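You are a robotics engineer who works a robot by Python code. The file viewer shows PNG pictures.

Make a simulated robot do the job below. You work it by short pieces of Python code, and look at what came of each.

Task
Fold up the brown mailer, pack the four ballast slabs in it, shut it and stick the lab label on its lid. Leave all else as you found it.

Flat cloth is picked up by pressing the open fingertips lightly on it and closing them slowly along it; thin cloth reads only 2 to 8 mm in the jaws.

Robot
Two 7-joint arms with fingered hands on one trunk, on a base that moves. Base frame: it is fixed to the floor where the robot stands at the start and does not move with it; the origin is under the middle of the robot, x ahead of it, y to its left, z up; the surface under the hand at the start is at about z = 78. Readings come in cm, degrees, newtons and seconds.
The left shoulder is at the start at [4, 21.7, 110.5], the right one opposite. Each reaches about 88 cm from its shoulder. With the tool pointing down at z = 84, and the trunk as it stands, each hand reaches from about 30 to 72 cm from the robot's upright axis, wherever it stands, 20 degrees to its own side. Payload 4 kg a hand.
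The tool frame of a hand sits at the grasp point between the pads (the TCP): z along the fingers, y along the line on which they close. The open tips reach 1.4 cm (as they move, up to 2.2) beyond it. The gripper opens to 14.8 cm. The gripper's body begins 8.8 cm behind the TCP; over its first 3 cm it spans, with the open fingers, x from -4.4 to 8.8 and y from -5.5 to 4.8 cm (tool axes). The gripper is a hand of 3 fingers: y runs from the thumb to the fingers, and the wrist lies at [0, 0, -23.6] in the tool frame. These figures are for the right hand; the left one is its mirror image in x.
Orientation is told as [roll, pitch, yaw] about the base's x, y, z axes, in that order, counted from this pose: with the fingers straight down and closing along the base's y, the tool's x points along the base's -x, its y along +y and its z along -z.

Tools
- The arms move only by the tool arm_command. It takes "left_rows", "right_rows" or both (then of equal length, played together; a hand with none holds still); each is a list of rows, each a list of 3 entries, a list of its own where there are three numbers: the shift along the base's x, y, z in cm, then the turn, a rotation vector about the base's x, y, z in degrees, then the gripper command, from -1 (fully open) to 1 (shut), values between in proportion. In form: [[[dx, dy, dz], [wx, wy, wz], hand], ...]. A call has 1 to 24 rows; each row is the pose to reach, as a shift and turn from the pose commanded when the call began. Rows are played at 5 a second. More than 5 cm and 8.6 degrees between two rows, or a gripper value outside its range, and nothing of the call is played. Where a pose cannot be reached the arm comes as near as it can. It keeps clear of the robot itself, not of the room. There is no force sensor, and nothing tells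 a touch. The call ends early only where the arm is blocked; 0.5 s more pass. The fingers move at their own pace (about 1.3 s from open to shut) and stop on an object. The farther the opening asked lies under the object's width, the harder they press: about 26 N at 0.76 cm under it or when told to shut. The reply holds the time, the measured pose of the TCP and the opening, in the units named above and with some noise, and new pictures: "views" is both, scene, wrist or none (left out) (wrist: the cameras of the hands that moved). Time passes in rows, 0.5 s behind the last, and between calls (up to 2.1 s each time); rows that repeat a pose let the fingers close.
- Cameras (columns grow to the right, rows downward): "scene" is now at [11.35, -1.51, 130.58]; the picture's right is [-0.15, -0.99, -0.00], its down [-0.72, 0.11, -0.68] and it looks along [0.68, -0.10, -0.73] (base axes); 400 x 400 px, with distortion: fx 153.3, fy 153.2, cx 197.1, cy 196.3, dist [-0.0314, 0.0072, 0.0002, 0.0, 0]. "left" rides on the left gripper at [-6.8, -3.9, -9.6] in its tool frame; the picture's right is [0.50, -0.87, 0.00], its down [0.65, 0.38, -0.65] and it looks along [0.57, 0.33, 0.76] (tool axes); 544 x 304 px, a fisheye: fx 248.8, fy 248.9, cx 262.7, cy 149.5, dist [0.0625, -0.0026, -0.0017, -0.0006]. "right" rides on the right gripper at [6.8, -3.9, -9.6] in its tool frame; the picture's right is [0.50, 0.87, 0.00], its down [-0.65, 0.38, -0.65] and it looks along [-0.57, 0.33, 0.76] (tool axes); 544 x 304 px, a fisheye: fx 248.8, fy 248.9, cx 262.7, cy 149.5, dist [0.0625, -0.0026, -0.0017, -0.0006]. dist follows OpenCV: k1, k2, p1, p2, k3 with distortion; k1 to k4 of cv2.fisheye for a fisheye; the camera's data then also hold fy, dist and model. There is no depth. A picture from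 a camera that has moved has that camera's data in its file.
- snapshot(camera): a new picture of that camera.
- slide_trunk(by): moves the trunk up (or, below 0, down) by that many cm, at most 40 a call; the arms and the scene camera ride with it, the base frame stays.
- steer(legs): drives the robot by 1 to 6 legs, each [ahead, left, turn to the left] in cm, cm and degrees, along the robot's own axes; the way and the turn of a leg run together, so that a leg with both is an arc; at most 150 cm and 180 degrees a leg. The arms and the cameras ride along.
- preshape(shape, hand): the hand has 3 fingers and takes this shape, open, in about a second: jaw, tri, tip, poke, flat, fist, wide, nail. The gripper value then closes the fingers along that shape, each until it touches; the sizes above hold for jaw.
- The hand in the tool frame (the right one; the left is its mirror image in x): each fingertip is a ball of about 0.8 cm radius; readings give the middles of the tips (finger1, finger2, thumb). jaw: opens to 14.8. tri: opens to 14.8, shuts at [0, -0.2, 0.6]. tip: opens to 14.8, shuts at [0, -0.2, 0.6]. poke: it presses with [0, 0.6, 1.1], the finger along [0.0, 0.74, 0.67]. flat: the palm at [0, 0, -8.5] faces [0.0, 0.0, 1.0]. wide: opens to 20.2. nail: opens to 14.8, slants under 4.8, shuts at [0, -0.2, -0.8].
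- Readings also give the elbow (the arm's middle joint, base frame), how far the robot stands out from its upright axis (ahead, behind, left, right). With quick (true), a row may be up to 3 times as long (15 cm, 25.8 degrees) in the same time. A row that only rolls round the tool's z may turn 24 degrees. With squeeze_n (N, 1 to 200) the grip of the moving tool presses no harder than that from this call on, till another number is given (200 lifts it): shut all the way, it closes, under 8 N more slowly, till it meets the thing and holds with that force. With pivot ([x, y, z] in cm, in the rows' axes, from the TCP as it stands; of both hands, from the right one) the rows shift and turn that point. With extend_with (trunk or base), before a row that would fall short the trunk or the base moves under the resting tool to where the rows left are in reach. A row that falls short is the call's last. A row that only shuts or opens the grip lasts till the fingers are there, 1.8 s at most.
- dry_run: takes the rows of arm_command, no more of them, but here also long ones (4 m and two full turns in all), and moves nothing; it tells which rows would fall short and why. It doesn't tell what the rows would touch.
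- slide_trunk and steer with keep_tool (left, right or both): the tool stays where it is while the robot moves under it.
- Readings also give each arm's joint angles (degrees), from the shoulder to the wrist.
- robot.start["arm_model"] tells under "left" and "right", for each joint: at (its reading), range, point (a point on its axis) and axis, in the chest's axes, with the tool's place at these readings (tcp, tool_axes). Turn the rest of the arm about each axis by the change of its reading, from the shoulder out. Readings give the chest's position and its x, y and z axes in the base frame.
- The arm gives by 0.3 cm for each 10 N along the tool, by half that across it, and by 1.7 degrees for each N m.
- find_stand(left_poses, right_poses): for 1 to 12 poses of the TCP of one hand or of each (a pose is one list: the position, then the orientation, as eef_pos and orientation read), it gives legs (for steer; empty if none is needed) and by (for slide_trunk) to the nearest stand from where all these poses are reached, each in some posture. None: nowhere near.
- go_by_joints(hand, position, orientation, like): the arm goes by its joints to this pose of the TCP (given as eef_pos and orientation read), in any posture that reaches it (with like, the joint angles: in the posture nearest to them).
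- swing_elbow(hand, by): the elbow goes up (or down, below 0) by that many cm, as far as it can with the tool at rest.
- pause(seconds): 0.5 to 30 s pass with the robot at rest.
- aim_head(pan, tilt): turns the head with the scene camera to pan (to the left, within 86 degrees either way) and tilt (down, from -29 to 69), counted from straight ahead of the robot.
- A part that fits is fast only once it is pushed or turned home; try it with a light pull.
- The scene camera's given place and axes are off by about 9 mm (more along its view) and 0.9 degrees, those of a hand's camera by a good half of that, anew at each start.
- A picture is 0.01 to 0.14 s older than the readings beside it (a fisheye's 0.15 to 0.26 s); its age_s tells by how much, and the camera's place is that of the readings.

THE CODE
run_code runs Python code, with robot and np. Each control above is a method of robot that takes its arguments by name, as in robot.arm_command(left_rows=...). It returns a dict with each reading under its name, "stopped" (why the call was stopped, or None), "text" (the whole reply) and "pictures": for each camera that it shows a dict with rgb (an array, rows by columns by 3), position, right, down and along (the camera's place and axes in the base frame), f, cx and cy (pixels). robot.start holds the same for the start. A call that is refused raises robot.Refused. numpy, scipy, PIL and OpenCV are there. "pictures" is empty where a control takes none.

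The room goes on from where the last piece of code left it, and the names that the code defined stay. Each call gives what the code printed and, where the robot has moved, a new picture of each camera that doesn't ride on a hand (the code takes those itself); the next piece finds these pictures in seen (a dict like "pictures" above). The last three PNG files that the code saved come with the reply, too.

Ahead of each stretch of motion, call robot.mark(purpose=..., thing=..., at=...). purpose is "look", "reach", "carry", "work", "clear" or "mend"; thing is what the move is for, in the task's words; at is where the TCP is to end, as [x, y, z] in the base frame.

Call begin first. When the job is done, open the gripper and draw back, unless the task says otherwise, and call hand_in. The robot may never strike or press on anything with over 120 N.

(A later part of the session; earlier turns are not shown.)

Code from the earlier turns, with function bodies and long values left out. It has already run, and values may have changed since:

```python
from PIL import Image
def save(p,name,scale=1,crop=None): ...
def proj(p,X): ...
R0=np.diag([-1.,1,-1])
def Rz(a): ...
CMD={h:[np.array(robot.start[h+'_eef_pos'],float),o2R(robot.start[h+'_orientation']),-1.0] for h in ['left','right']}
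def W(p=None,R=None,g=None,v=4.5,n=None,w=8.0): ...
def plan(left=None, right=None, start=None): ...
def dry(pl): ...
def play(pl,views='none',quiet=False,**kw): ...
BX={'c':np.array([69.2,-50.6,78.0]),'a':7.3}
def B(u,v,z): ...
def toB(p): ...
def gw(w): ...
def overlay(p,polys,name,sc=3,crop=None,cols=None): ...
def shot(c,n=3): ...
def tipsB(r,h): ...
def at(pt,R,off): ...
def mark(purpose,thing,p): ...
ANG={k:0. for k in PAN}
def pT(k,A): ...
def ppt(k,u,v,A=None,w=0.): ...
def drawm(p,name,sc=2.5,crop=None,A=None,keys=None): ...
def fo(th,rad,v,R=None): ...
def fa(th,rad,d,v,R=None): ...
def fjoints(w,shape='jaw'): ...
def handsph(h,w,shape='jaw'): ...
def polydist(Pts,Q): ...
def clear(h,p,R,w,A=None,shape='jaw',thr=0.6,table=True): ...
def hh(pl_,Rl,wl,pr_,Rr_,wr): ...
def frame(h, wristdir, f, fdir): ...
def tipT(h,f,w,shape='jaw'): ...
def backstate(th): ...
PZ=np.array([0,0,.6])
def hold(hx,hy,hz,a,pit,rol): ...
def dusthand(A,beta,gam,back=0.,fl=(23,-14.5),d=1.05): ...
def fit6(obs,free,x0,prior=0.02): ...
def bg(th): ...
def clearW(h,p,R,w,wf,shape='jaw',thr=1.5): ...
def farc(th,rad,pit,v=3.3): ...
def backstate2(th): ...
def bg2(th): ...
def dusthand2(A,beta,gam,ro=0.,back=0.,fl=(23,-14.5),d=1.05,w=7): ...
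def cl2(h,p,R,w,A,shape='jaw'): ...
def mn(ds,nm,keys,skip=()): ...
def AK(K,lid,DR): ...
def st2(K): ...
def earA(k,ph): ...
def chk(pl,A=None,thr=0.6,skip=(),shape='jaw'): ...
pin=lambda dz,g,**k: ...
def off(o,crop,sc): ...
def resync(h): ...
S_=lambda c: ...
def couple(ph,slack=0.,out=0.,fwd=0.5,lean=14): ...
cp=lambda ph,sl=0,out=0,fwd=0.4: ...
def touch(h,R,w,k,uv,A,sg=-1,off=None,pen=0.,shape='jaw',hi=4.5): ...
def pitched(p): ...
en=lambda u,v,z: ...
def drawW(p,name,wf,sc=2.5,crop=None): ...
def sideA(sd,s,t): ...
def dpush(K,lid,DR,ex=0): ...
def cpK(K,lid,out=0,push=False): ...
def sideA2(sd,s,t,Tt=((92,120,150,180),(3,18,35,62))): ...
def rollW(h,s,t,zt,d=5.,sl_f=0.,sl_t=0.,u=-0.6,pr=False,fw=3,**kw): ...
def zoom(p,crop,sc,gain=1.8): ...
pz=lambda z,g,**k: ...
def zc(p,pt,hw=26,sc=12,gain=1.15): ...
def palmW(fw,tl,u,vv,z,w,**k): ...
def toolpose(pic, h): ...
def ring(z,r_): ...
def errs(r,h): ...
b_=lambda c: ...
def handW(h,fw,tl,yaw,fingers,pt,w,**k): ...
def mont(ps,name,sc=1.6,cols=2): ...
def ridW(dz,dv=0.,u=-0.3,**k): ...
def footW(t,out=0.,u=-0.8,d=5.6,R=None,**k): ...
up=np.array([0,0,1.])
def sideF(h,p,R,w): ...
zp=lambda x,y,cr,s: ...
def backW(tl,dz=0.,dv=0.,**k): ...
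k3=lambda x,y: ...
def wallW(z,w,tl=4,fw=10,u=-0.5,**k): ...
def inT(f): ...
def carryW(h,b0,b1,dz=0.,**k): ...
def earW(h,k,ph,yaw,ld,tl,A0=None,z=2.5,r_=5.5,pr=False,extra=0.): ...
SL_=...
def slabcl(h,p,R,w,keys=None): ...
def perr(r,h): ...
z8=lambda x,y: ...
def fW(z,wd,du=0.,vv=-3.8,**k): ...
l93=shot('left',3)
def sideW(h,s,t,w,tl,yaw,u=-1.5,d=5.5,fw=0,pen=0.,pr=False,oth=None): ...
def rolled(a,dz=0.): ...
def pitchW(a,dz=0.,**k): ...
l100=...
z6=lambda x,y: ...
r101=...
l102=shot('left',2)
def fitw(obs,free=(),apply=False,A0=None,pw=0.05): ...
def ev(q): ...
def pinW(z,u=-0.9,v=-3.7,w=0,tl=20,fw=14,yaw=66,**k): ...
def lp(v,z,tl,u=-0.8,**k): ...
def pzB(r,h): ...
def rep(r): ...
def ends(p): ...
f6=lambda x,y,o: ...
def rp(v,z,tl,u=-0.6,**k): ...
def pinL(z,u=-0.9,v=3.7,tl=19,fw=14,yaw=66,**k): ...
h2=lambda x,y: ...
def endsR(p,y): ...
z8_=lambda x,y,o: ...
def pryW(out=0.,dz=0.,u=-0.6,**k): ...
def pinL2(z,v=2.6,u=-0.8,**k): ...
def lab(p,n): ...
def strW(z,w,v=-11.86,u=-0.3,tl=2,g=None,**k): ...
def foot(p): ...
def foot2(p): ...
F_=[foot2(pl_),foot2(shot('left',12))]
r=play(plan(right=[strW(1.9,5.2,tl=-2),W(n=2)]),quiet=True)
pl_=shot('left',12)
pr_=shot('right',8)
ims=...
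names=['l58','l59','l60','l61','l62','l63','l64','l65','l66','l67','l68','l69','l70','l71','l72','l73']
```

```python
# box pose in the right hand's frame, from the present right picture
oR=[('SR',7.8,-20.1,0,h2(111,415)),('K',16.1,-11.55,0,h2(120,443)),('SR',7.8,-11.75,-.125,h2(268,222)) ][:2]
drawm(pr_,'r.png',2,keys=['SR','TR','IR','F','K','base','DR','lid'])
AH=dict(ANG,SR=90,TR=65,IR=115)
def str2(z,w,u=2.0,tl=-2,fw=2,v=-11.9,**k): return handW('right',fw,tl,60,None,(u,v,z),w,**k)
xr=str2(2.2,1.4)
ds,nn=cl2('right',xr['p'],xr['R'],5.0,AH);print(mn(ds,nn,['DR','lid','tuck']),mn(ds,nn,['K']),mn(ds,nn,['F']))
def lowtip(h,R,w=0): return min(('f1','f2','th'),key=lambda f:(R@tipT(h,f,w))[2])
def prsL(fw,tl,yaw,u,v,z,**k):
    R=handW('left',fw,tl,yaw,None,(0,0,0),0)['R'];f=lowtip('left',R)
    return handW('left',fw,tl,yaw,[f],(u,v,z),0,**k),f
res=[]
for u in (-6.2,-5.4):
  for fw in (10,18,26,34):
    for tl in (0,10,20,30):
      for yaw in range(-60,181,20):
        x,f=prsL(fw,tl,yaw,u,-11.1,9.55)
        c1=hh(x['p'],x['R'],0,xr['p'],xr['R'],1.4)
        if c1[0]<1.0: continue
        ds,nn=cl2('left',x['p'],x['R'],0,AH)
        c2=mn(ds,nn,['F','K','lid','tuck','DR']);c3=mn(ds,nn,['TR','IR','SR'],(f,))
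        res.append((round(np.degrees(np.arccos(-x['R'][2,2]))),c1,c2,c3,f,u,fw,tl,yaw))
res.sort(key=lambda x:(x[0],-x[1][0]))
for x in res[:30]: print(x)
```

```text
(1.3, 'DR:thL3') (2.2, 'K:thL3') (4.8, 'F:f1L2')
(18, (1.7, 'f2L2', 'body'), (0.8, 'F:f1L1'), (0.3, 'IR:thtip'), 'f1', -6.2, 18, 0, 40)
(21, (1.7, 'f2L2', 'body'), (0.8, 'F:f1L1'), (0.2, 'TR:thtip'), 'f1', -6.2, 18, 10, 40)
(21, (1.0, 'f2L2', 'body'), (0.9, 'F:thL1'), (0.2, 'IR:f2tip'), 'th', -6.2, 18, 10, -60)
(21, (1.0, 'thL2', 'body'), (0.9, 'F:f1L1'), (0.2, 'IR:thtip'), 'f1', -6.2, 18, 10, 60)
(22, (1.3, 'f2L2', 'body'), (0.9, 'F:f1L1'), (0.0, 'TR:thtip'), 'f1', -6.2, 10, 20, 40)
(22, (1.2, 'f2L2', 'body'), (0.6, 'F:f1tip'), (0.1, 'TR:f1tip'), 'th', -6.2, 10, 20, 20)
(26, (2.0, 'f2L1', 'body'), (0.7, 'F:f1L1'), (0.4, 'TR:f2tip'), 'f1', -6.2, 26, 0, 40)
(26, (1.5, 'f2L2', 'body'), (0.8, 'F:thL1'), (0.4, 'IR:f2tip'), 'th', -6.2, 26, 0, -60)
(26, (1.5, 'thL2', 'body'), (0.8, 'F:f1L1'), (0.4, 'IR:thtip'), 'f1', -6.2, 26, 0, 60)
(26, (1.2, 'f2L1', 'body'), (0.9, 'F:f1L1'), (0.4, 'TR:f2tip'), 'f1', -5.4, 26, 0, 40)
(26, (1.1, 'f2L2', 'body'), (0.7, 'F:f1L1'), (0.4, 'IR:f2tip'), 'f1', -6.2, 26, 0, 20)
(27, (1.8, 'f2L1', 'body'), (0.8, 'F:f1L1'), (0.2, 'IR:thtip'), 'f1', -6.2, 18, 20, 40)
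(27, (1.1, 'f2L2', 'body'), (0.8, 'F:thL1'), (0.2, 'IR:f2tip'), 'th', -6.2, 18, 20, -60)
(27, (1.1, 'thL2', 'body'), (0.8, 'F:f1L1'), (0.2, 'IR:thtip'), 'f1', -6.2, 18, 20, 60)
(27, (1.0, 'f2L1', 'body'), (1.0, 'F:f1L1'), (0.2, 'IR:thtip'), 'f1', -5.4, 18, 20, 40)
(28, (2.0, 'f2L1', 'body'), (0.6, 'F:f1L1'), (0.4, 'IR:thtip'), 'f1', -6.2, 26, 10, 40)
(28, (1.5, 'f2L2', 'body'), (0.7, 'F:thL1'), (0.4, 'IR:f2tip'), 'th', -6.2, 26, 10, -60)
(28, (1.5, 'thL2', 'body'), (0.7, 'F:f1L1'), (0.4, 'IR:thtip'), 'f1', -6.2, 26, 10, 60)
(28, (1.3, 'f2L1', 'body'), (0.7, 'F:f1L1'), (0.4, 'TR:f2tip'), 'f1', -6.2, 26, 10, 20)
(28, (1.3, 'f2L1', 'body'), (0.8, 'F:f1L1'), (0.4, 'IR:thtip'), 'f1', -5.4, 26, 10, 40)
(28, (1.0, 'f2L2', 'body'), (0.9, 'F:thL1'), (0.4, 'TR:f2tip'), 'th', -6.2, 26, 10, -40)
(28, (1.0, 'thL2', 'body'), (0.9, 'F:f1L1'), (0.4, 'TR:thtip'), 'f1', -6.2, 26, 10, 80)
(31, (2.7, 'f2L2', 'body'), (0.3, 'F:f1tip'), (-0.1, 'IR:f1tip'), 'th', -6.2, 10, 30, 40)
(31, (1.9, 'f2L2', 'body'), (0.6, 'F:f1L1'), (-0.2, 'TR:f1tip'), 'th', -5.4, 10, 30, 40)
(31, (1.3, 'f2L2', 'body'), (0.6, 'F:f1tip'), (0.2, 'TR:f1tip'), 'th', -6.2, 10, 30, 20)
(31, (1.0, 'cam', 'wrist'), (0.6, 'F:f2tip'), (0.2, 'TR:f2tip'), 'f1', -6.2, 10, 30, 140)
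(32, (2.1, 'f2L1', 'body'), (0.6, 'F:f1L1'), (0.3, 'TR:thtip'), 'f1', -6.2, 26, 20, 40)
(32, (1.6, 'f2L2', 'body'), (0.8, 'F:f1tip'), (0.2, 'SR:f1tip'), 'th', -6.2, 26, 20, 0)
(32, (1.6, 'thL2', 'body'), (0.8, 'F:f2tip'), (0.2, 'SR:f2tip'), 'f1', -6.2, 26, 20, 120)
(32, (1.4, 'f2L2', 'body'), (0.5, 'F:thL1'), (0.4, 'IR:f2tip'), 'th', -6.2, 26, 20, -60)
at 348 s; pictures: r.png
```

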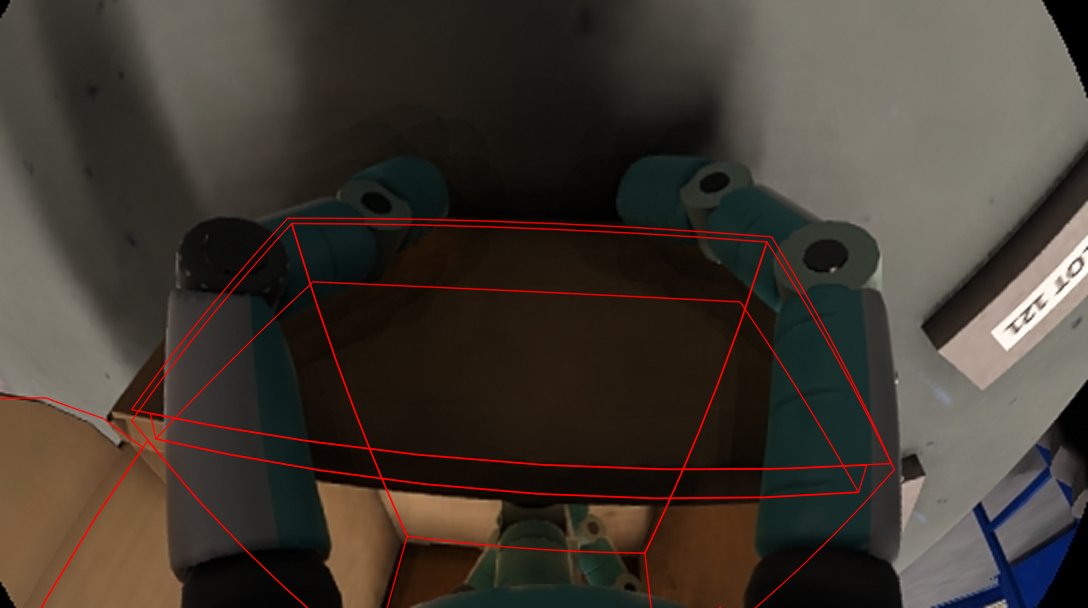

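```python
ps=shot('scene',6)
oR=[('SR',7.8,-20.1,0,h2(111,415)),('K',16.1,-11.55,0,h2(120,443)),('base',7.58,11.03,.125,h2(399,543)),('base',-7.58,11.03,.125,h2(647,553)),('K',16.3,10.8,0,(0,0))][:4]
oS=[('F',-7.7,-11.55,0,(155+520/8,115+806/8)),('F',-7.7,11.55,0,(155+118/8,115+772/8)),('F',-14.9,0,0,(155+312/8,115+717/8)),('F',-15.97,-11.55,0,(155+533/8,115+718/8)),('F',-15.97,11.55,0,(155+97/8,115+686/8))]
A1=fitw([(pr_,oR),(ps,oS)],[],apply=True)
drawm(pr_,'r.png',2,keys=['SR','TR','IR','F','K','base','DR','lid']);drawm(pl_,'l.png',2,keys=['SR','TR','IR','F','K','base'])
print(np.round(toB(CMD['right'][0]),2))
```

```text
pose [ 67.81 -58.8 ] -8.09 {} dz [0.28 0.06] res [ 1.9  3.  -2.  -5.6  4.  -1.5 -0.6  0.9 -0.3 -0.2  0.6  0.   0.3 -0.5  0.1 -0.1  0.4 -0.2]
[ -0.82 -11.82   2.5 ]
at 348 s; pictures: r.png, l.png
```

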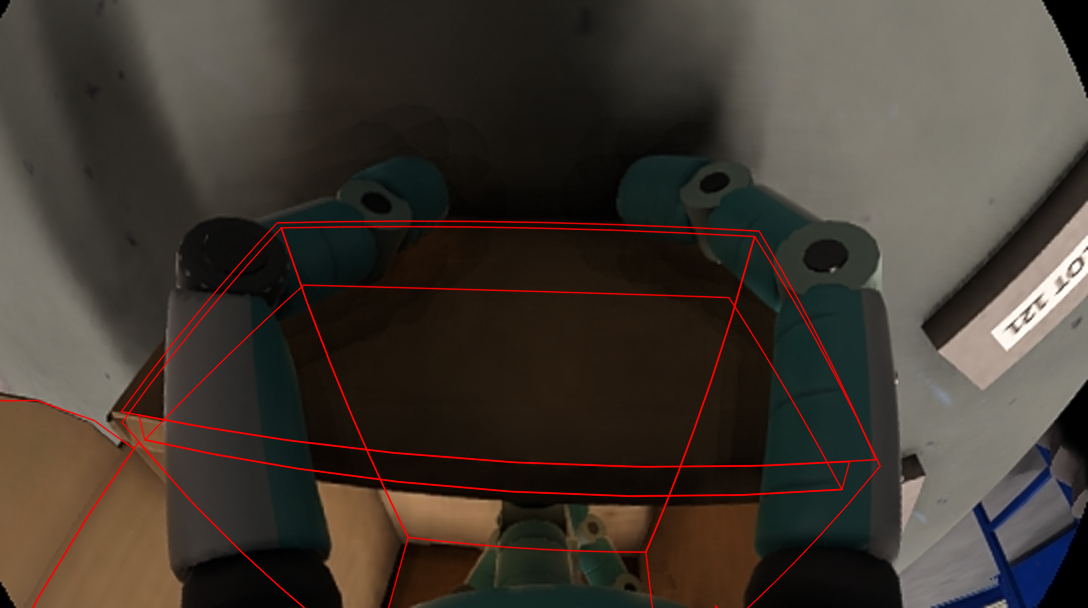

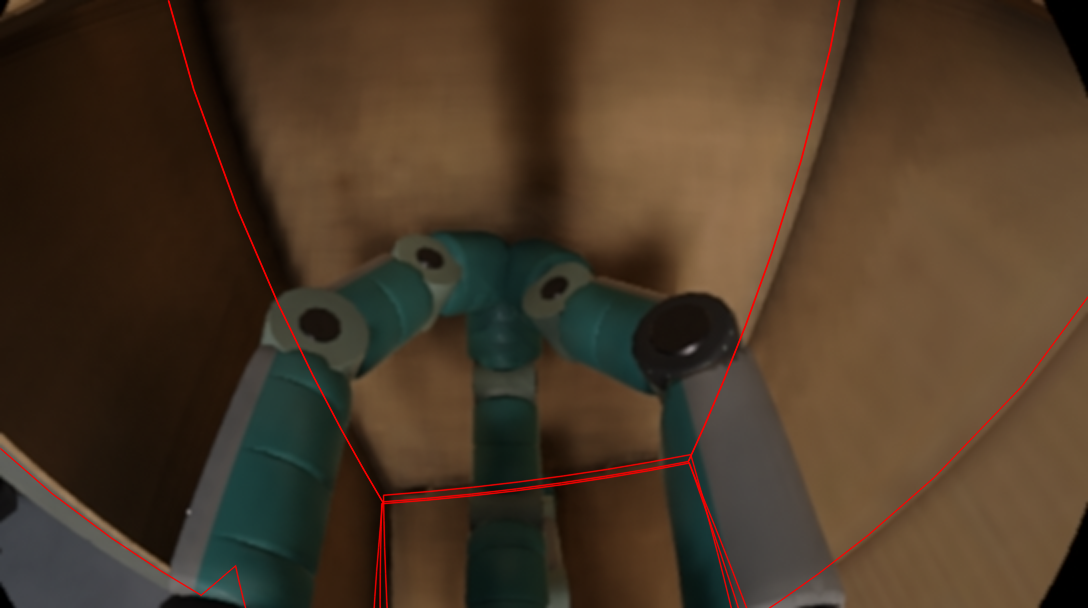

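```python
PF=dict(fw=22,tl=3,yaw=45)
def prs(z,v=-11.1,u=-5.9,**k): return prsL(PF['fw'],PF['tl'],PF['yaw'],u,v,z,**k)[0]
print(lowtip('left',prs(10)['R']))
RW=[str2(2.4,5.2,u=1.8,v=-11.8),str2(2.4,0,u=1.8,v=-11.8,tl=0),W(n=1),str2(1.4,0,u=1.8,v=-11.8,tl=-3)]
LW=[handW('left',12,2,55,None,(-1.2,2.0,6.5),0),handW('left',20,3,48,None,(-3.5,-1.5,11.5),0),handW('left',22,3,45,None,(-5.9,-7,12),0),prs(10.8)]
st={'left':CMD['left'],'right':[RW[-1]['p'],RW[-1]['R'],gw(1.4)]}
chk(plan(left=LW+[prs(9.5)],right=[W()]*5,start=st),A=AH,thr=0.9,skip=('base','table','FE','KE','SR','IR','TR'))
chk(plan(right=RW[:1]),thr=0.8,skip=('base','table'))
d=dry(plan(right=RW+[W()]*5,left=[W()]*4+LW+[prs(7.7)]))
```

```text
f1
6  HH(1.2, 'thL2', 'body')
7  HH(1.2, 'thL1', 'body')
0  right [  1.8 -11.8   3. ] {'IR:f2tip': 0.6, 'SR:thtip': 0.8}
12 rows; every row is in reach
left fingertips at the last pose, as now bent (base frame): [[60.3, -69.0, 85.6], [60.8, -69.9, 85.8], [61.1, -69.1, 85.9]]
right fingertips at the last pose, as now bent (base frame): [[64.7, -72.0, 79.7], [68.3, -67.4, 79.6], [70.5, -72.9, 79.9]]
at 348 s; pictures: scene
```

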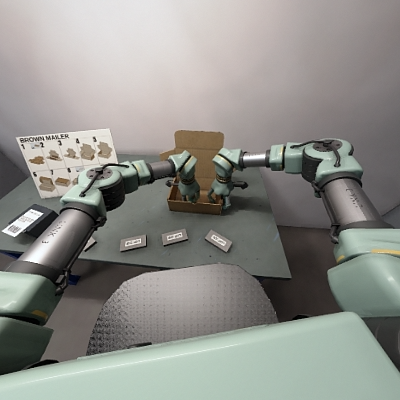

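```python
mark('mend','right inner side panel of the mailer',RW[-1]['p'])
r=play(plan(right=RW),quiet=True);rep(r);print(tipsB(r,'right'))
if not r['stopped']:
    pl_=shot('left',10);Image.fromarray(foot2(pl_)).save('z.png')
    mark('mend','right inner side panel of the mailer',LW[-1]['p'])
    r=play(plan(left=LW+[W(n=1)]),quiet=True);rep(r);print(tipsB(r,'left'))
    pl_=shot('left',6);drawm(pl_,'l.png',2,A=AH,keys=['SR','TR','IR','F','K','base'])
```

```text
L [-0.95  2.49  1.25] R [  1.69 -11.99   1.83] err box [-0.16  0.07  0.5 ] rot [ 0.1 -0.4  0. ]
err box [-0.11 -0.19  0.43] rot [-0.2 -0.1 -0.1]
[[  0.47 -12.62   1.7 ]
 [  1.67 -10.18   1.73]
 [  2.98 -12.74   1.91]]
L [ -5.66 -11.21  10.79] R [  1.76 -11.96   1.76] err box [-0.47  0.09 -0.32] rot [ 0.4 -0.3  0.1]
err box [-0.04 -0.16  0.36] rot [-0.  -0.1 -0. ]
[[ -6.4  -11.09  10.6 ]
 [ -5.79 -11.91  10.77]
 [ -5.51 -10.96  10.89]]
at 352 s; pictures: scene, z.png, l.png
```

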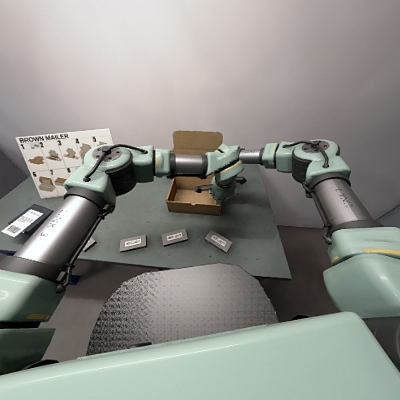

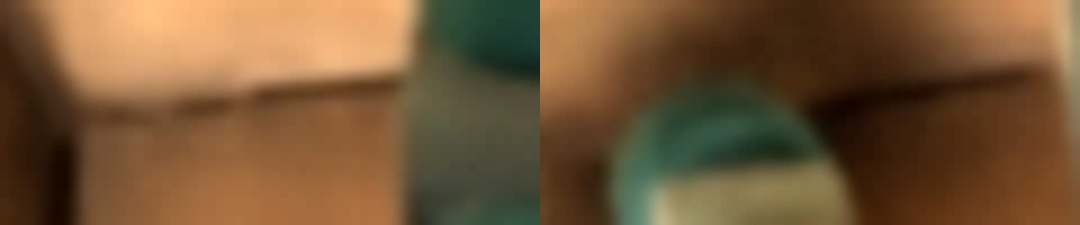

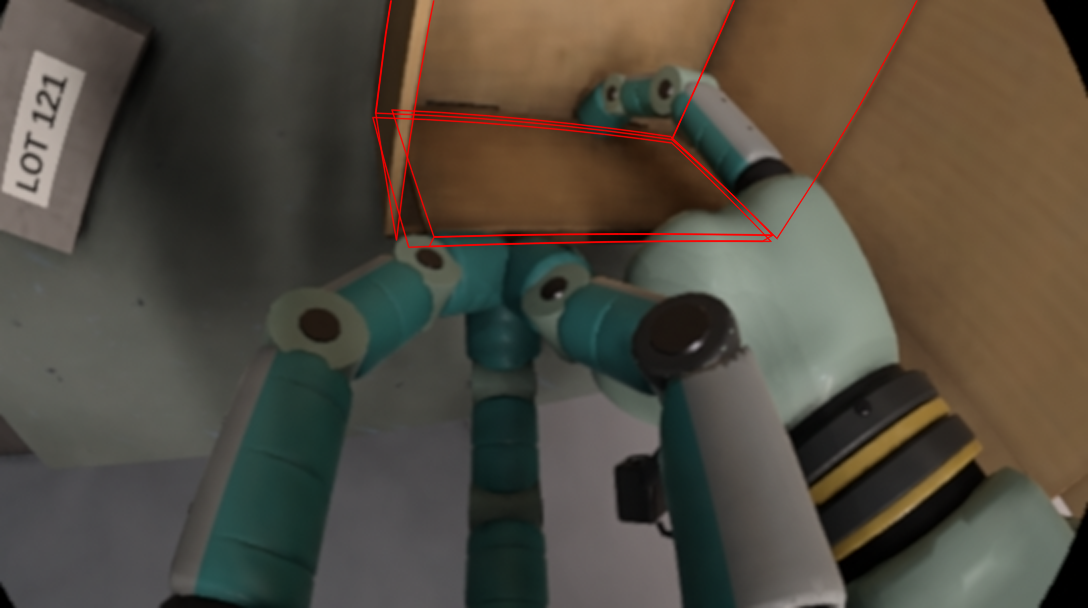

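```python
print(tipsB(r,'right'))
r=play(plan(right=[str2(2.0,0,u=1.8,v=-11.9,tl=0),W(n=2)]),quiet=True);rep(r);print(tipsB(r,'right'))
pl2=shot('left',10)
Image.fromarray(np.vstack([zoom(p,(190,35,350,135),6,2.0) for p in (pl_,pl2)])).save('z.png')
```

```text
[[  1.21 -12.29   2.2 ]
 [  1.73 -10.33   1.71]
 [  2.32 -12.27   1.89]]
L [ -5.61 -11.23  10.84] R [  1.51 -12.04   2.35] err box [-0.42  0.08 -0.27] rot [ 0.4 -0.3  0.1]
err box [-0.29 -0.14  0.35] rot [-0.3 -0.3 -0.1]
[[  0.97 -12.39   2.77]
 [  1.49 -10.41   2.38]
 [  2.07 -12.36   2.46]]
at 353 s; pictures: scene, z.png
```

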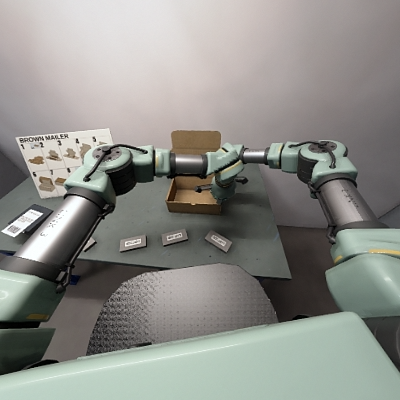

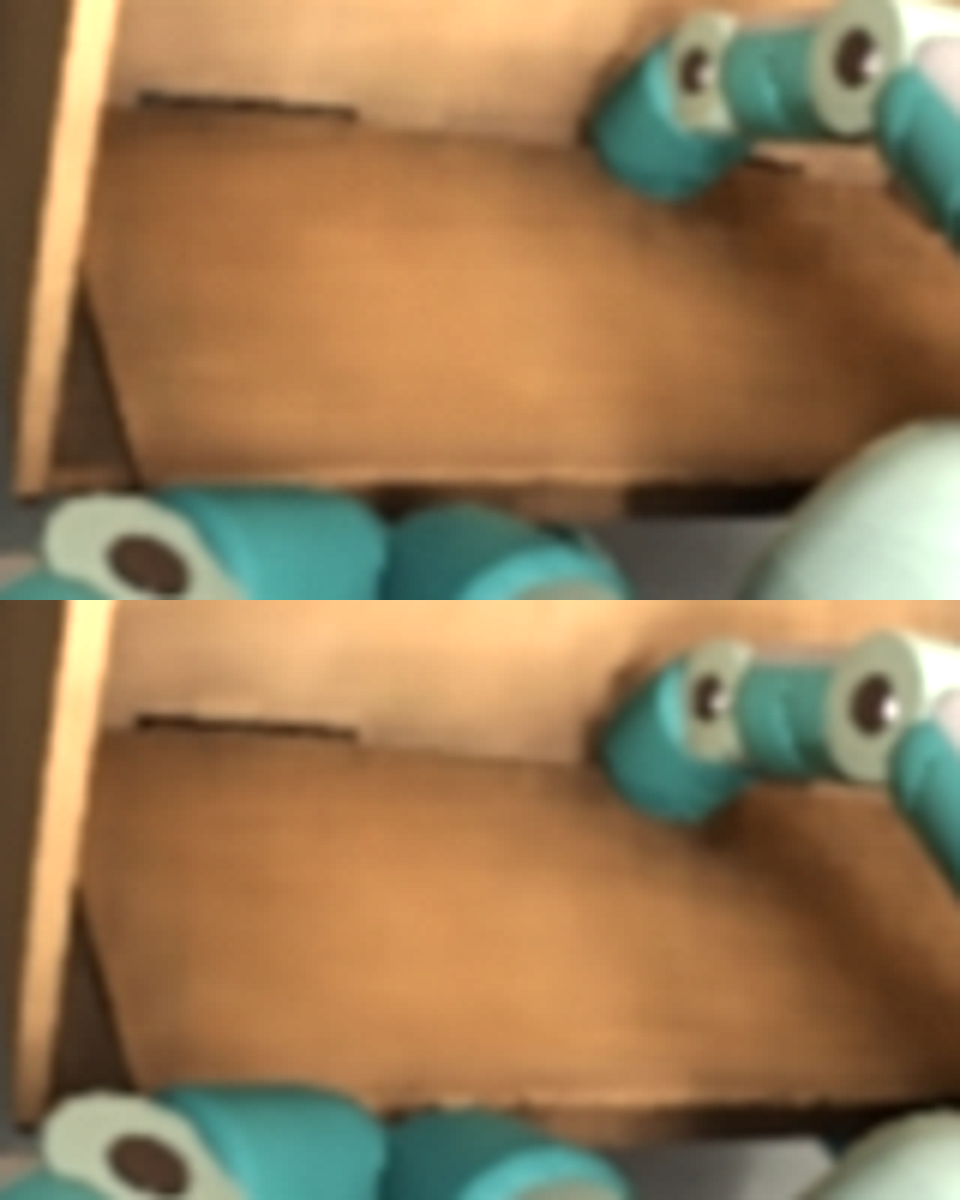

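```python
o=(190,35)
oL=[('base',-5.64,-10.9,.125,f6(138,96,o)),('base',-2.45,-10.9,.125,f6(357,113,o)),('base',5.64,-10.9,.125,f6(803,165,o)),('F',-15.97,-11.55,0,f6(33,496,o)),('IR',-7.2,-20.7,-.125,f6(135,468,o))]
b0=dict(c=BX['c'].copy(),a=BX['a']);A0=dict(ANG)
A1=fitw([(pl_,oL)],['F','SR'],A0=AH,apply=True)
cr=B(*ppt('IR',-5.9,-20.7,A1,-.125));drawm(pl_,'l.png',4,crop=(160,20,400,160),A=A1,keys=['SR','TR','IR','F','K','base'])
BX.update(b0);ANG.update(A0);print('inner top corner in the frame in use',np.round(toB(cr),2))
```

```text
pose [ 67.76 -58.73] -8.62 {'F': 86.8, 'SR': 90.9} dz [0.05] res [-0.5 -1.2 -0.6 -0.9 -0.7  0.2 -0.   0.9  2.8  0.1]
inner top corner in the frame in use [ -6.06 -10.82   8.89]
at 353 s; pictures: l.png
```

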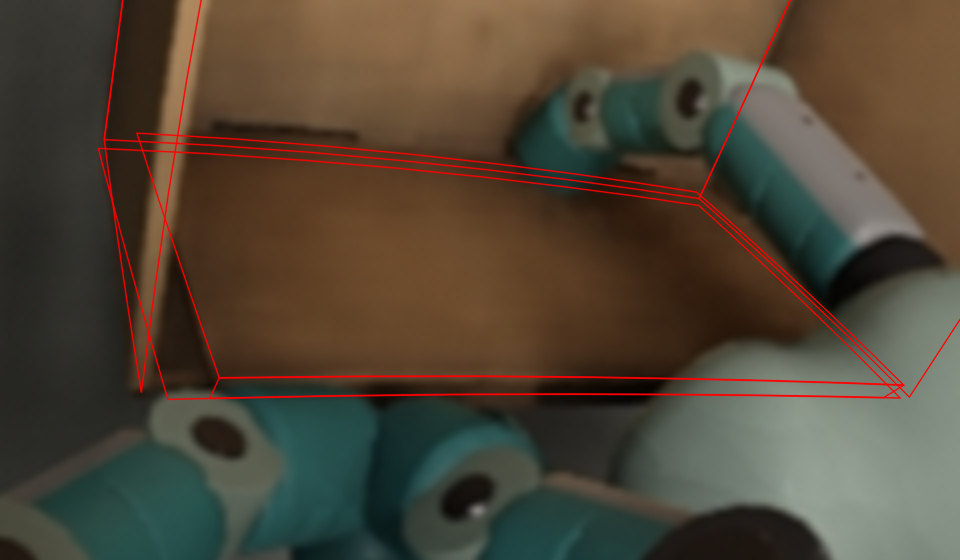

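```python
PF=dict(fw=21,tl=11,yaw=46)
x=prs(10);print(lowtip('left',x['R']),np.round([toB(x['p']+x['R']@tipT('left',f,0)) for f in ('f1','f2','th')],2))
mark('mend','right inner side panel of the mailer',prs(9.3)['p'])
r=play(plan(left=[prs(10.6,v=-11.0,u=-5.85),prs(9.6,v=-11.02,u=-5.8)],right=[str2(1.3,0,u=1.8,v=-11.85,tl=-1),str2(0.9,0,u=1.8,v=-11.85,tl=-3)]),quiet=True);rep(r);print(tipsB(r,'left'),tipsB(r,'right'))
pl_=shot('left',6);save(pl_,'l.png',4,(160,20,400,160))
```

```text
f1 [[ -5.9  -11.1   10.  ]
 [ -5.07 -12.08  10.52]
 [ -4.62 -10.77  10.42]]
L [ -5.36 -11.17   9.85] R [  1.77 -11.88   1.51] err box [-0.26  0.07 -0.06] rot [ 0.1 -0.3  0.1]
err box [-0.04 -0.03  0.61] rot [ 0.2 -0.3 -0.2]
[[ -6.09 -11.01   9.66]
 [ -5.54 -11.84   9.92]
 [ -5.19 -10.92   9.92]] [[  1.32 -12.24   1.94]
 [  1.67 -10.27   1.52]
 [  2.33 -12.19   1.64]]
at 354 s; pictures: scene, l.png
```

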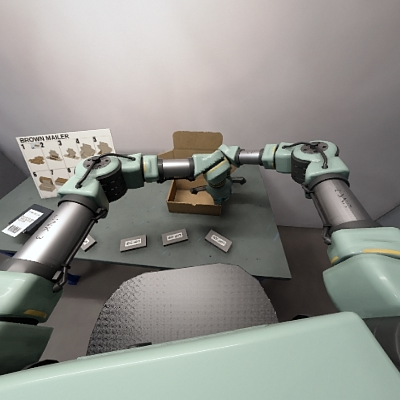

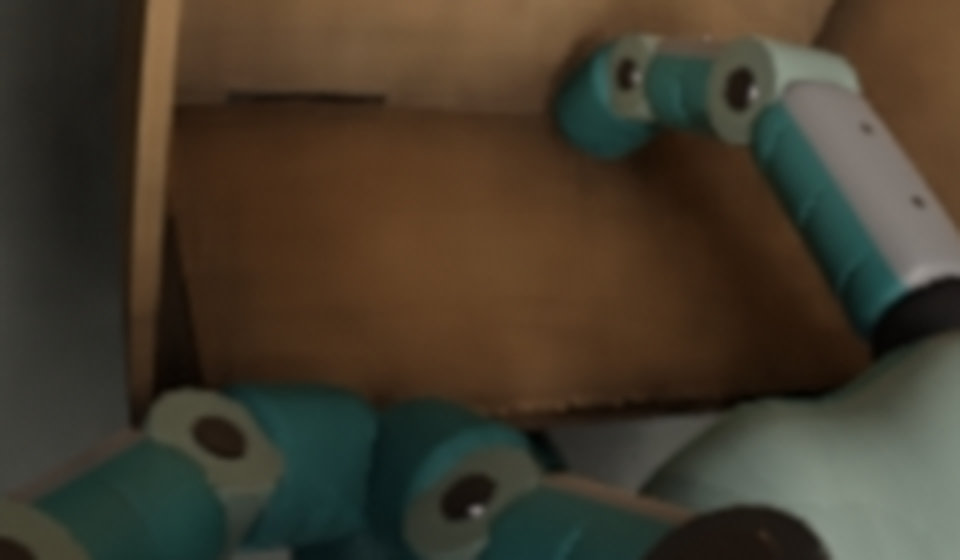

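```python
Z=[zoom(pl_,(195,30,355,62),7,2.2)]
r=play(plan(left=[prs(8.5,v=-11.12,u=-5.65,v_=0) if False else prs(8.5,v=-11.12,u=-5.65)]),quiet=True);rep(r);print(tipsB(r,'left'))
Z.append(zoom(shot('left',6),(195,30,355,62),7,2.2))
t=tipsB(r,'left')
if not r['stopped'] and t[0][2]>9.15 and abs(t[0][1]+11.0)<0.3:
    r=play(plan(left=[prs(7.9,v=-11.17,u=-5.55),prs(7.3,v=-11.22,u=-5.45),W(n=4)]),quiet=True);rep(r);print(tipsB(r,'left'),tipsB(r,'right'))
    pl_=shot('left',8);Z.append(zoom(pl_,(195,30,355,62),7,2.2))
Image.fromarray(np.vstack(Z)).save('z.png');save(pl_,'l.png',4,(160,20,400,160))
```

```text
L [ -5.48 -11.36   9.56] R [  1.75 -11.9    1.5 ] err box [-0.54 -0.02  0.75] rot [-0.  -0.4 -0.1]
err box [-0.05 -0.05  0.6 ] rot [-0.1 -0.5 -0.3]
[[ -6.11 -11.25   9.56]
 [ -5.54 -11.95   9.62]
 [ -5.24 -11.05   9.68]]
L [ -5.41 -11.64   9.32] R [  1.77 -12.08   1.49] err box [-0.67 -0.19  1.71] rot [-0.6 -0.3 -0.6]
err box [-0.04 -0.23  0.59] rot [-0.1 -0.6 -0.3]
[[ -6.12 -11.68   9.44]
 [ -5.46 -12.42   9.34]
 [ -5.17 -11.33   9.44]] [[  1.24 -12.47   1.93]
 [  1.68 -10.48   1.49]
 [  2.33 -12.4    1.62]]
at 357 s; pictures: scene, z.png, l.png
```

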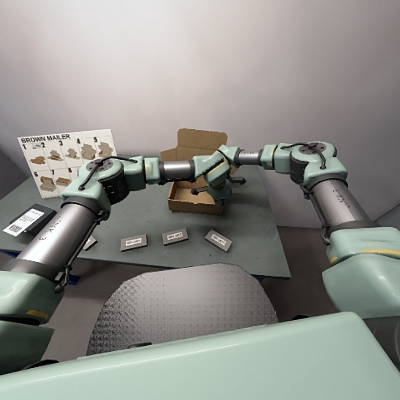

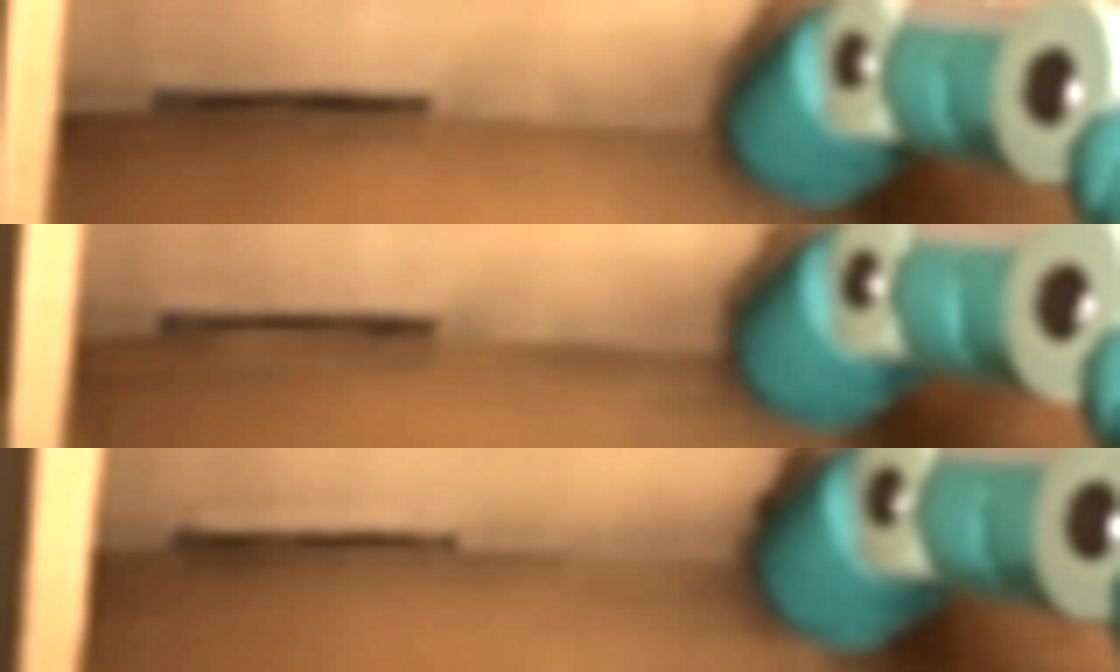

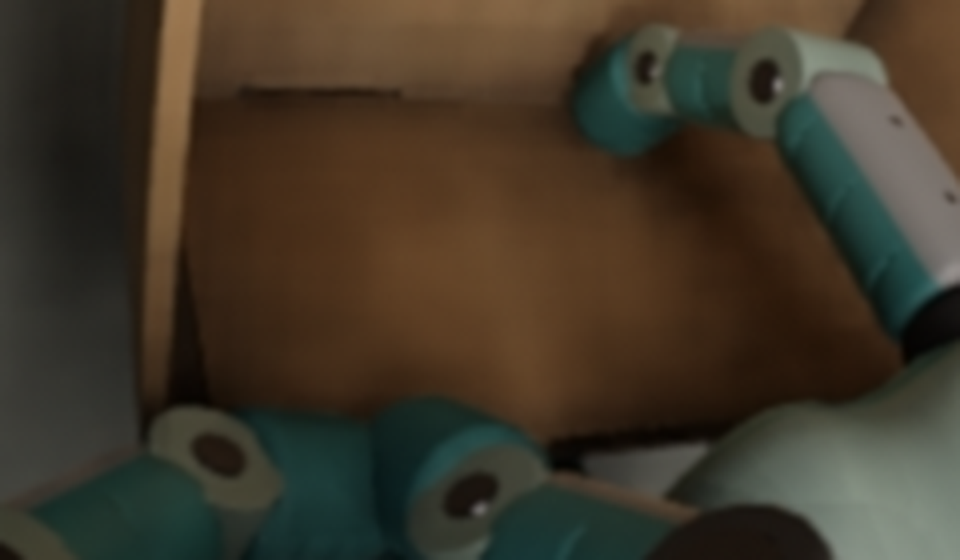

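```python
Rn=handW('left',21,19,46,None,(0,0,0),0)['R']
pz=toB(CMD['left'][0]+CMD['left'][1]@PZ);print(np.round(pz,2))
r=play(plan(left=[W(at(pz+[0,0.3,-0.15],Rn,PZ),Rn),W(at(pz+[0.05,0.25,-0.65],Rn,PZ),Rn),W(n=4)]),quiet=True);rep(r);print(tipsB(r,'left'),tipsB(r,'right'))
pl_=shot('left',8);c=proj(pl_,np.array([B(-1,-11.1,0.4)]))[0].astype(int)
Z.append(zoom(pl_,(c[0]-70,c[1]-16,c[0]+90,c[1]+16),7,2.2))
Image.fromarray(np.vstack(Z)).save('z.png');save(pl_,'l.png',4,(160,20,400,160))
```

```text
[ -4.75 -11.44   7.61]
L [ -5.39 -11.46   9.02] R [  1.8  -12.1    1.49] err box [-0.7  -0.26  2.05] rot [-1.2 -1.2 -0.7]
err box [-0.01 -0.25  0.59] rot [-0.3 -0.6 -0.4]
[[ -6.14 -11.58   9.41]
 [ -5.25 -12.28   9.13]
 [ -5.2  -11.26   9.08]] [[  1.34 -12.56   1.92]
 [  1.78 -10.56   1.5 ]
 [  2.36 -12.42   1.63]]
at 359 s; pictures: scene, z.png, l.png
```

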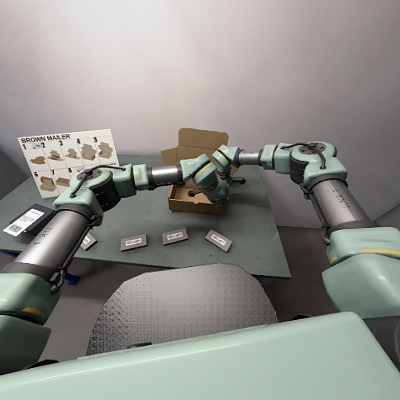

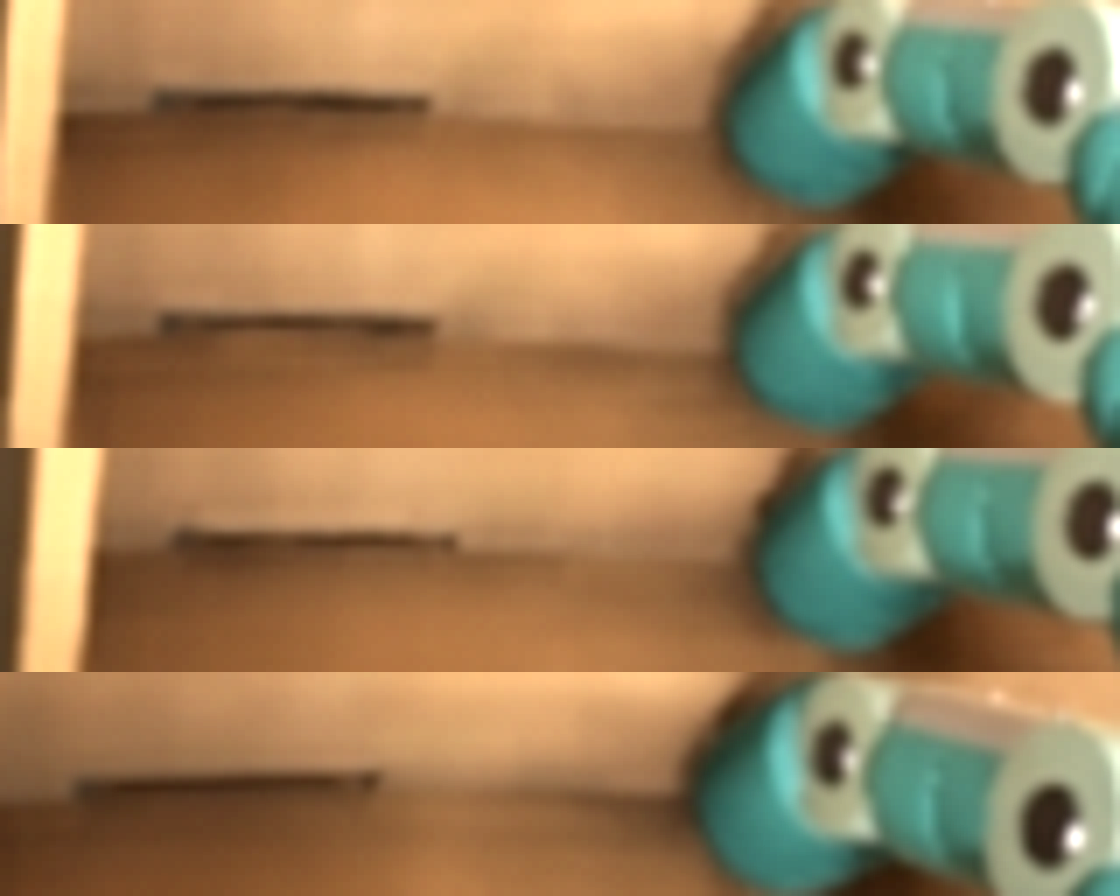

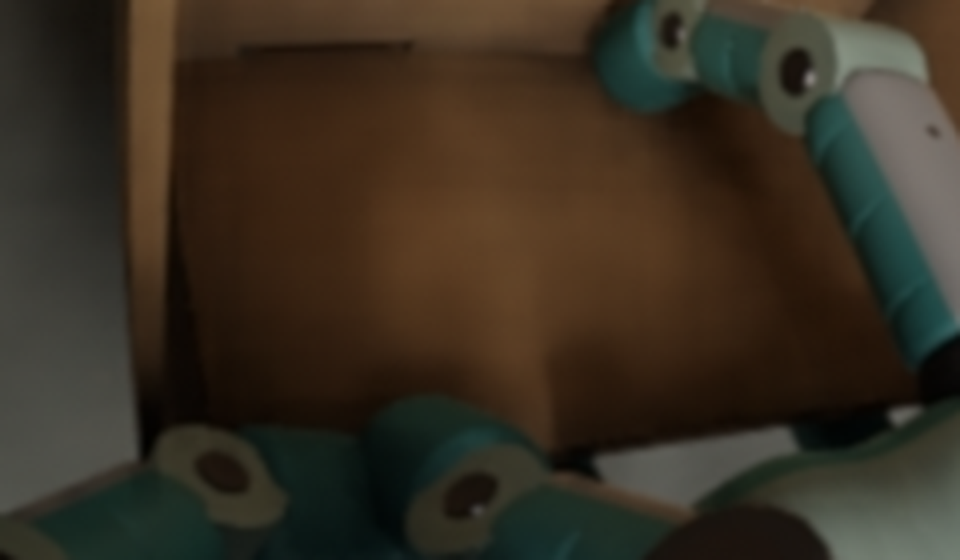

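```python
mark('clear','right inner side panel of the mailer',at((-5.6,-10.6,11.5),Rn,PZ))
Rn2=handW('left',21,11,46,None,(0,0,0),0)['R']
r=play(plan(left=[W(at((-5.2,-11.2,9.6),Rn,PZ),Rn),W(at((-5.4,-10.9,11.3),Rn2,PZ),Rn2),W(n=1)],right=[W(),str2(1.35,0,u=1.8,v=-11.9,tl=-2),W(n=1)]),quiet=True);rep(r);print(tipsB(r,'right'))
def fz(p):
    c=proj(p,np.array([B(-1,-11.1,0.4)]))[0].astype(int);return zoom(p,(c[0]-70,c[1]-20,c[0]+90,c[1]+14),7,2.2)
Z=[fz(shot('left',8))]
r=play(plan(right=[str2(1.5,3.0,u=1.8,v=-11.9,tl=-2),W(n=2)]),quiet=True);rep(r);print(tipsB(r,'right'))
pl_=shot('left',8);Z.append(fz(pl_))
Image.fromarray(np.vstack(Z)).save('z.png')
```

```text
L [ -5.76 -10.69  11.04] R [  1.74 -12.04   1.79] err box [-0.36  0.21 -0.26] rot [-0.  -0.4  0.1]
err box [-0.06 -0.14  0.44] rot [-0.1 -0.2  0.1]
[[  1.24 -12.46   2.13]
 [  1.67 -10.36   1.78]
 [  2.3  -12.35   1.91]]
L [ -5.75 -10.67  11.02] R [  1.75 -12.03   1.77] err box [-0.36  0.23 -0.28] rot [-0.  -0.4  0.1]
err box [-0.05 -0.12  0.27] rot [-0.2 -0.2  0.1]
[[ -0.16 -13.13   1.88]
 [  1.76  -9.52   1.75]
 [  3.62 -13.08   2.07]]
at 362 s; pictures: scene, z.png
```

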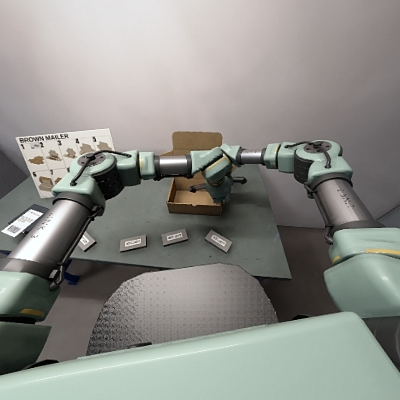

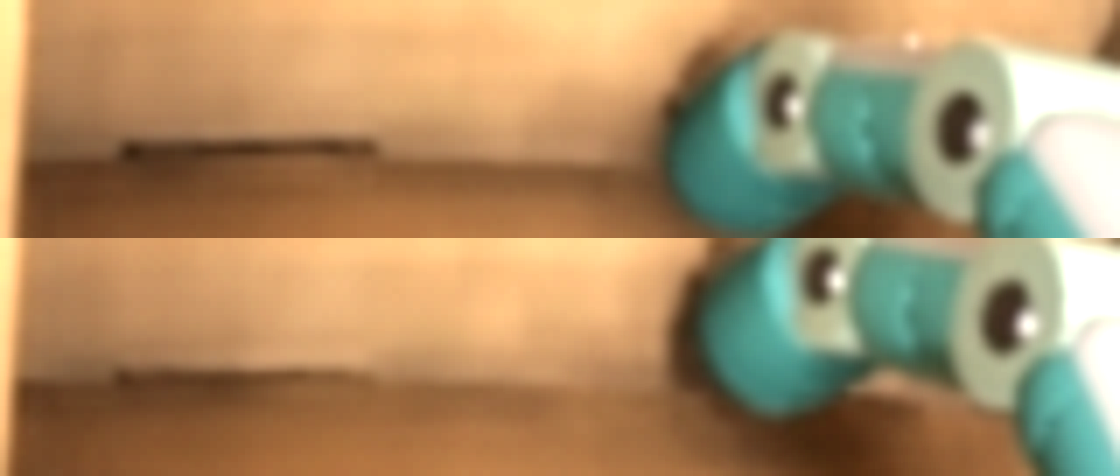

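```python
ANG.update(SR=89,TR=70,IR=110,SL=89,TL=68,IL=112)
print(SL_)
ps=shot('scene',8)
def slabP(k,z=79.3): return np.array([[*q[:2],z] for q in SL_[k]])
overlay(ps,[proj(ps,np.vstack([slabP(k),slabP(k)[:1]])) for k in SL_],'s.png',7,(60,215,245,262))
```

```text
{119: [(53.3, -9.5), (47.2, -17.6), (43.6, -14.9), (49.6, -6.8)], 118: [(47.6, -27.5), (49.5, -37.3), (44.7, -38.5), (42.7, -28.8)], 120: [(49.2, -43.9), (51.6, -53.6), (47, -54.7), (44.6, -45)], 121: [(50.7, -64.5), (44.7, -72.3), (41, -69.3), (47, -61.4)]}
at 362 s; pictures: s.png
```

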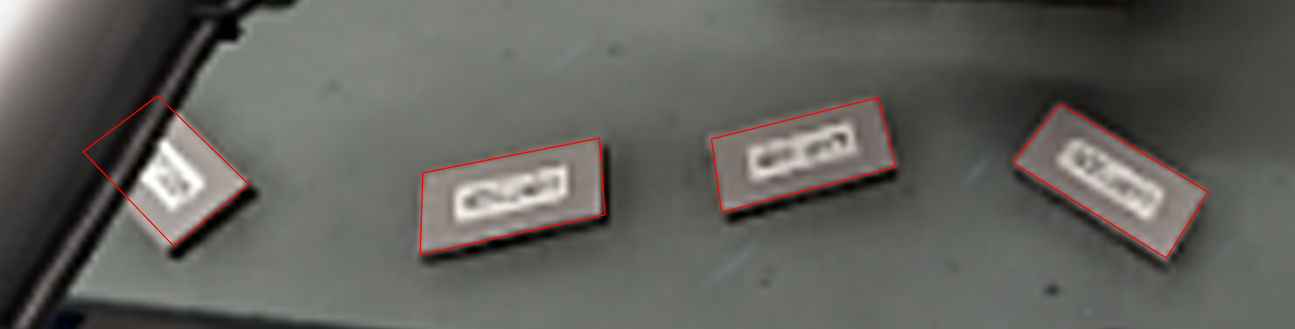

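```python
def slabpose(Q):
    Q=np.array(Q,float)[:,:2];c=Q.mean(0);e=[Q[1]-Q[0]+Q[2]-Q[3],Q[2]-Q[1]+Q[3]-Q[0]];e.sort(key=lambda x:-np.linalg.norm(x))
    a0=np.degrees(np.arctan2(e[0][1],e[0][0]))%180
    return c,a0,np.linalg.norm(e[0])/2,np.linalg.norm(e[1])/2
SP={k:slabpose(SL_[k]) for k in SL_};print(SP)
OFS=np.array([0,-1.12,0.68])
def slabW(k,z,w=10.4,g=None,**kw):
    c,a=SP[k][:2];R=Rz(a)@R0;return W(np.array([*c,78+z])-R@OFS,R,gw(w) if g is None else g,**kw)
LW=[handW('left',16,8,52,None,(-7.5,-5,13),0),W(B(-14,6,12.5),Rz(110)@R0,gw(6)),W(B(-20,15,9.5),Rz(104)@R0,gw(10.4)),slabW(118,6.5)]
RW=[str2(3.5,5.2,u=1.3,v=-11.9,tl=0,n=2),str2(11.3,5.2,u=0.0,v=-11.9,tl=0),W(B(-13,-11.5,12.2),Rz(52)@R0,gw(8)),slabW(121,6.5)]
pl=plan(left=LW,right=RW);chk(pl,thr=1.0,skip=('base','FE','KE'));d=dry(pl)
```

```text
{119: (array([ 48.42, -12.2 ]), np.float64(53.24344697289433), np.float64(10.110019782374314), np.float64(4.540099117860754)), 118: (array([ 46.12, -33.02]), np.float64(101.30993247402021), np.float64(9.943088051505928), np.float64(5.0084927872564595)), 120: (array([ 48.1, -49.3]), np.float64(103.89717631501534), np.float64(9.992497185388649), np.float64(4.729693436154189)), 121: (array([ 45.85, -66.88]), np.float64(52.6081916727875), np.float64(9.880409910524966), np.float64(4.795049530505397))}
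0  right [  1.5 -11.9   3.1] {'SR:thtip': 0.6, 'SR:f1tip': 0.6, 'SR:thL1': 0.9, 'SR:f1L1': 0.9}
1  right [  1.3 -11.9   4.1] {'SR:thtip': 0.9, 'SR:f1tip': 0.9}
2  right [  0.8 -11.9   6.7] {'SR:thtip': 0.8, 'SR:f1tip': 0.9}
3  right [  0.4 -11.9   9.3] {'SR:f1tip': 0.8, 'TR:f1tip': 0.8, 'SR:thtip': 0.8, 'TR:thtip': 0.8}
11 rows; every row is in reach
left fingertips at the last pose, as now bent (base frame): [[44.2, -33.2, 84.6], [44.6, -33.9, 84.1], [45.3, -33.2, 84.4]]
right fingertips at the last pose, as now bent (base frame): [[42.8, -67.1, 85.0], [45.1, -63.7, 84.9], [46.6, -67.6, 85.0]]
at 362 s; pictures: scene
```

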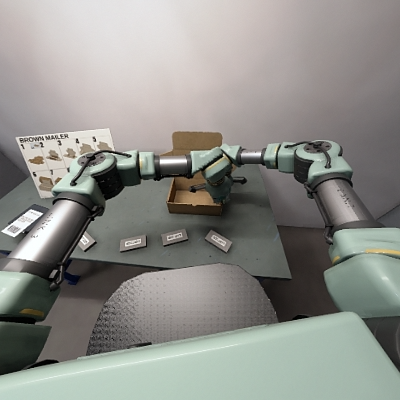

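```python
mark('reach','ballast slabs 121 and 118',RW[-1]['p'])
r=play(plan(left=LW+[W(n=1)],right=RW+[W(n=1)]))
print(r['left_fingertips'],r['right_fingertips'])
pl_=shot('left',4);pr_=shot('right',4);ps=shot('scene',6)
overlay(pl_,[proj(pl_,np.vstack([slabP(k),slabP(k)[:1]])) for k in (118,120)],'l.png',2)
overlay(pr_,[proj(pr_,np.vstack([slabP(k),slabP(k)[:1]])) for k in (121,120)],'r.png',2)
drawm(ps,'s.png',8,crop=(155,115,255,225))
```

```text
t 364.9 stopped None
  left [ 44.53 -33.19  84.99] [-0.3, 0.2, 101.2] w 10.13 err [-0.5   0.05 -0.19] 0.4 ('J', [95.2, 45.3, -110.0, 124.9, -122.9, 88.4, 59.6], 'elb', [34.01, -8.46, 116.52])
  right [ 44.79 -66.16  85.5 ] [-0.4, 0.0, 52.5] w 10.28 err [-0.17  0.03  0.32] 0.4 ('J', [96.0, 34.0, -110.2, 129.0, -123.1, 88.3, 112.5], 'elb', [46.1, -92.68, 117.2])
[[-5.21, 2.95, 0.6], [5.17, 2.98, 0.71], [0.02, -5.89, 0.58]] [[5.15, 2.98, 0.61], [-5.23, 2.96, 0.64], [0.0, -5.98, 0.62]]
at 365 s; pictures: scene, l.png, r.png, s.png
```

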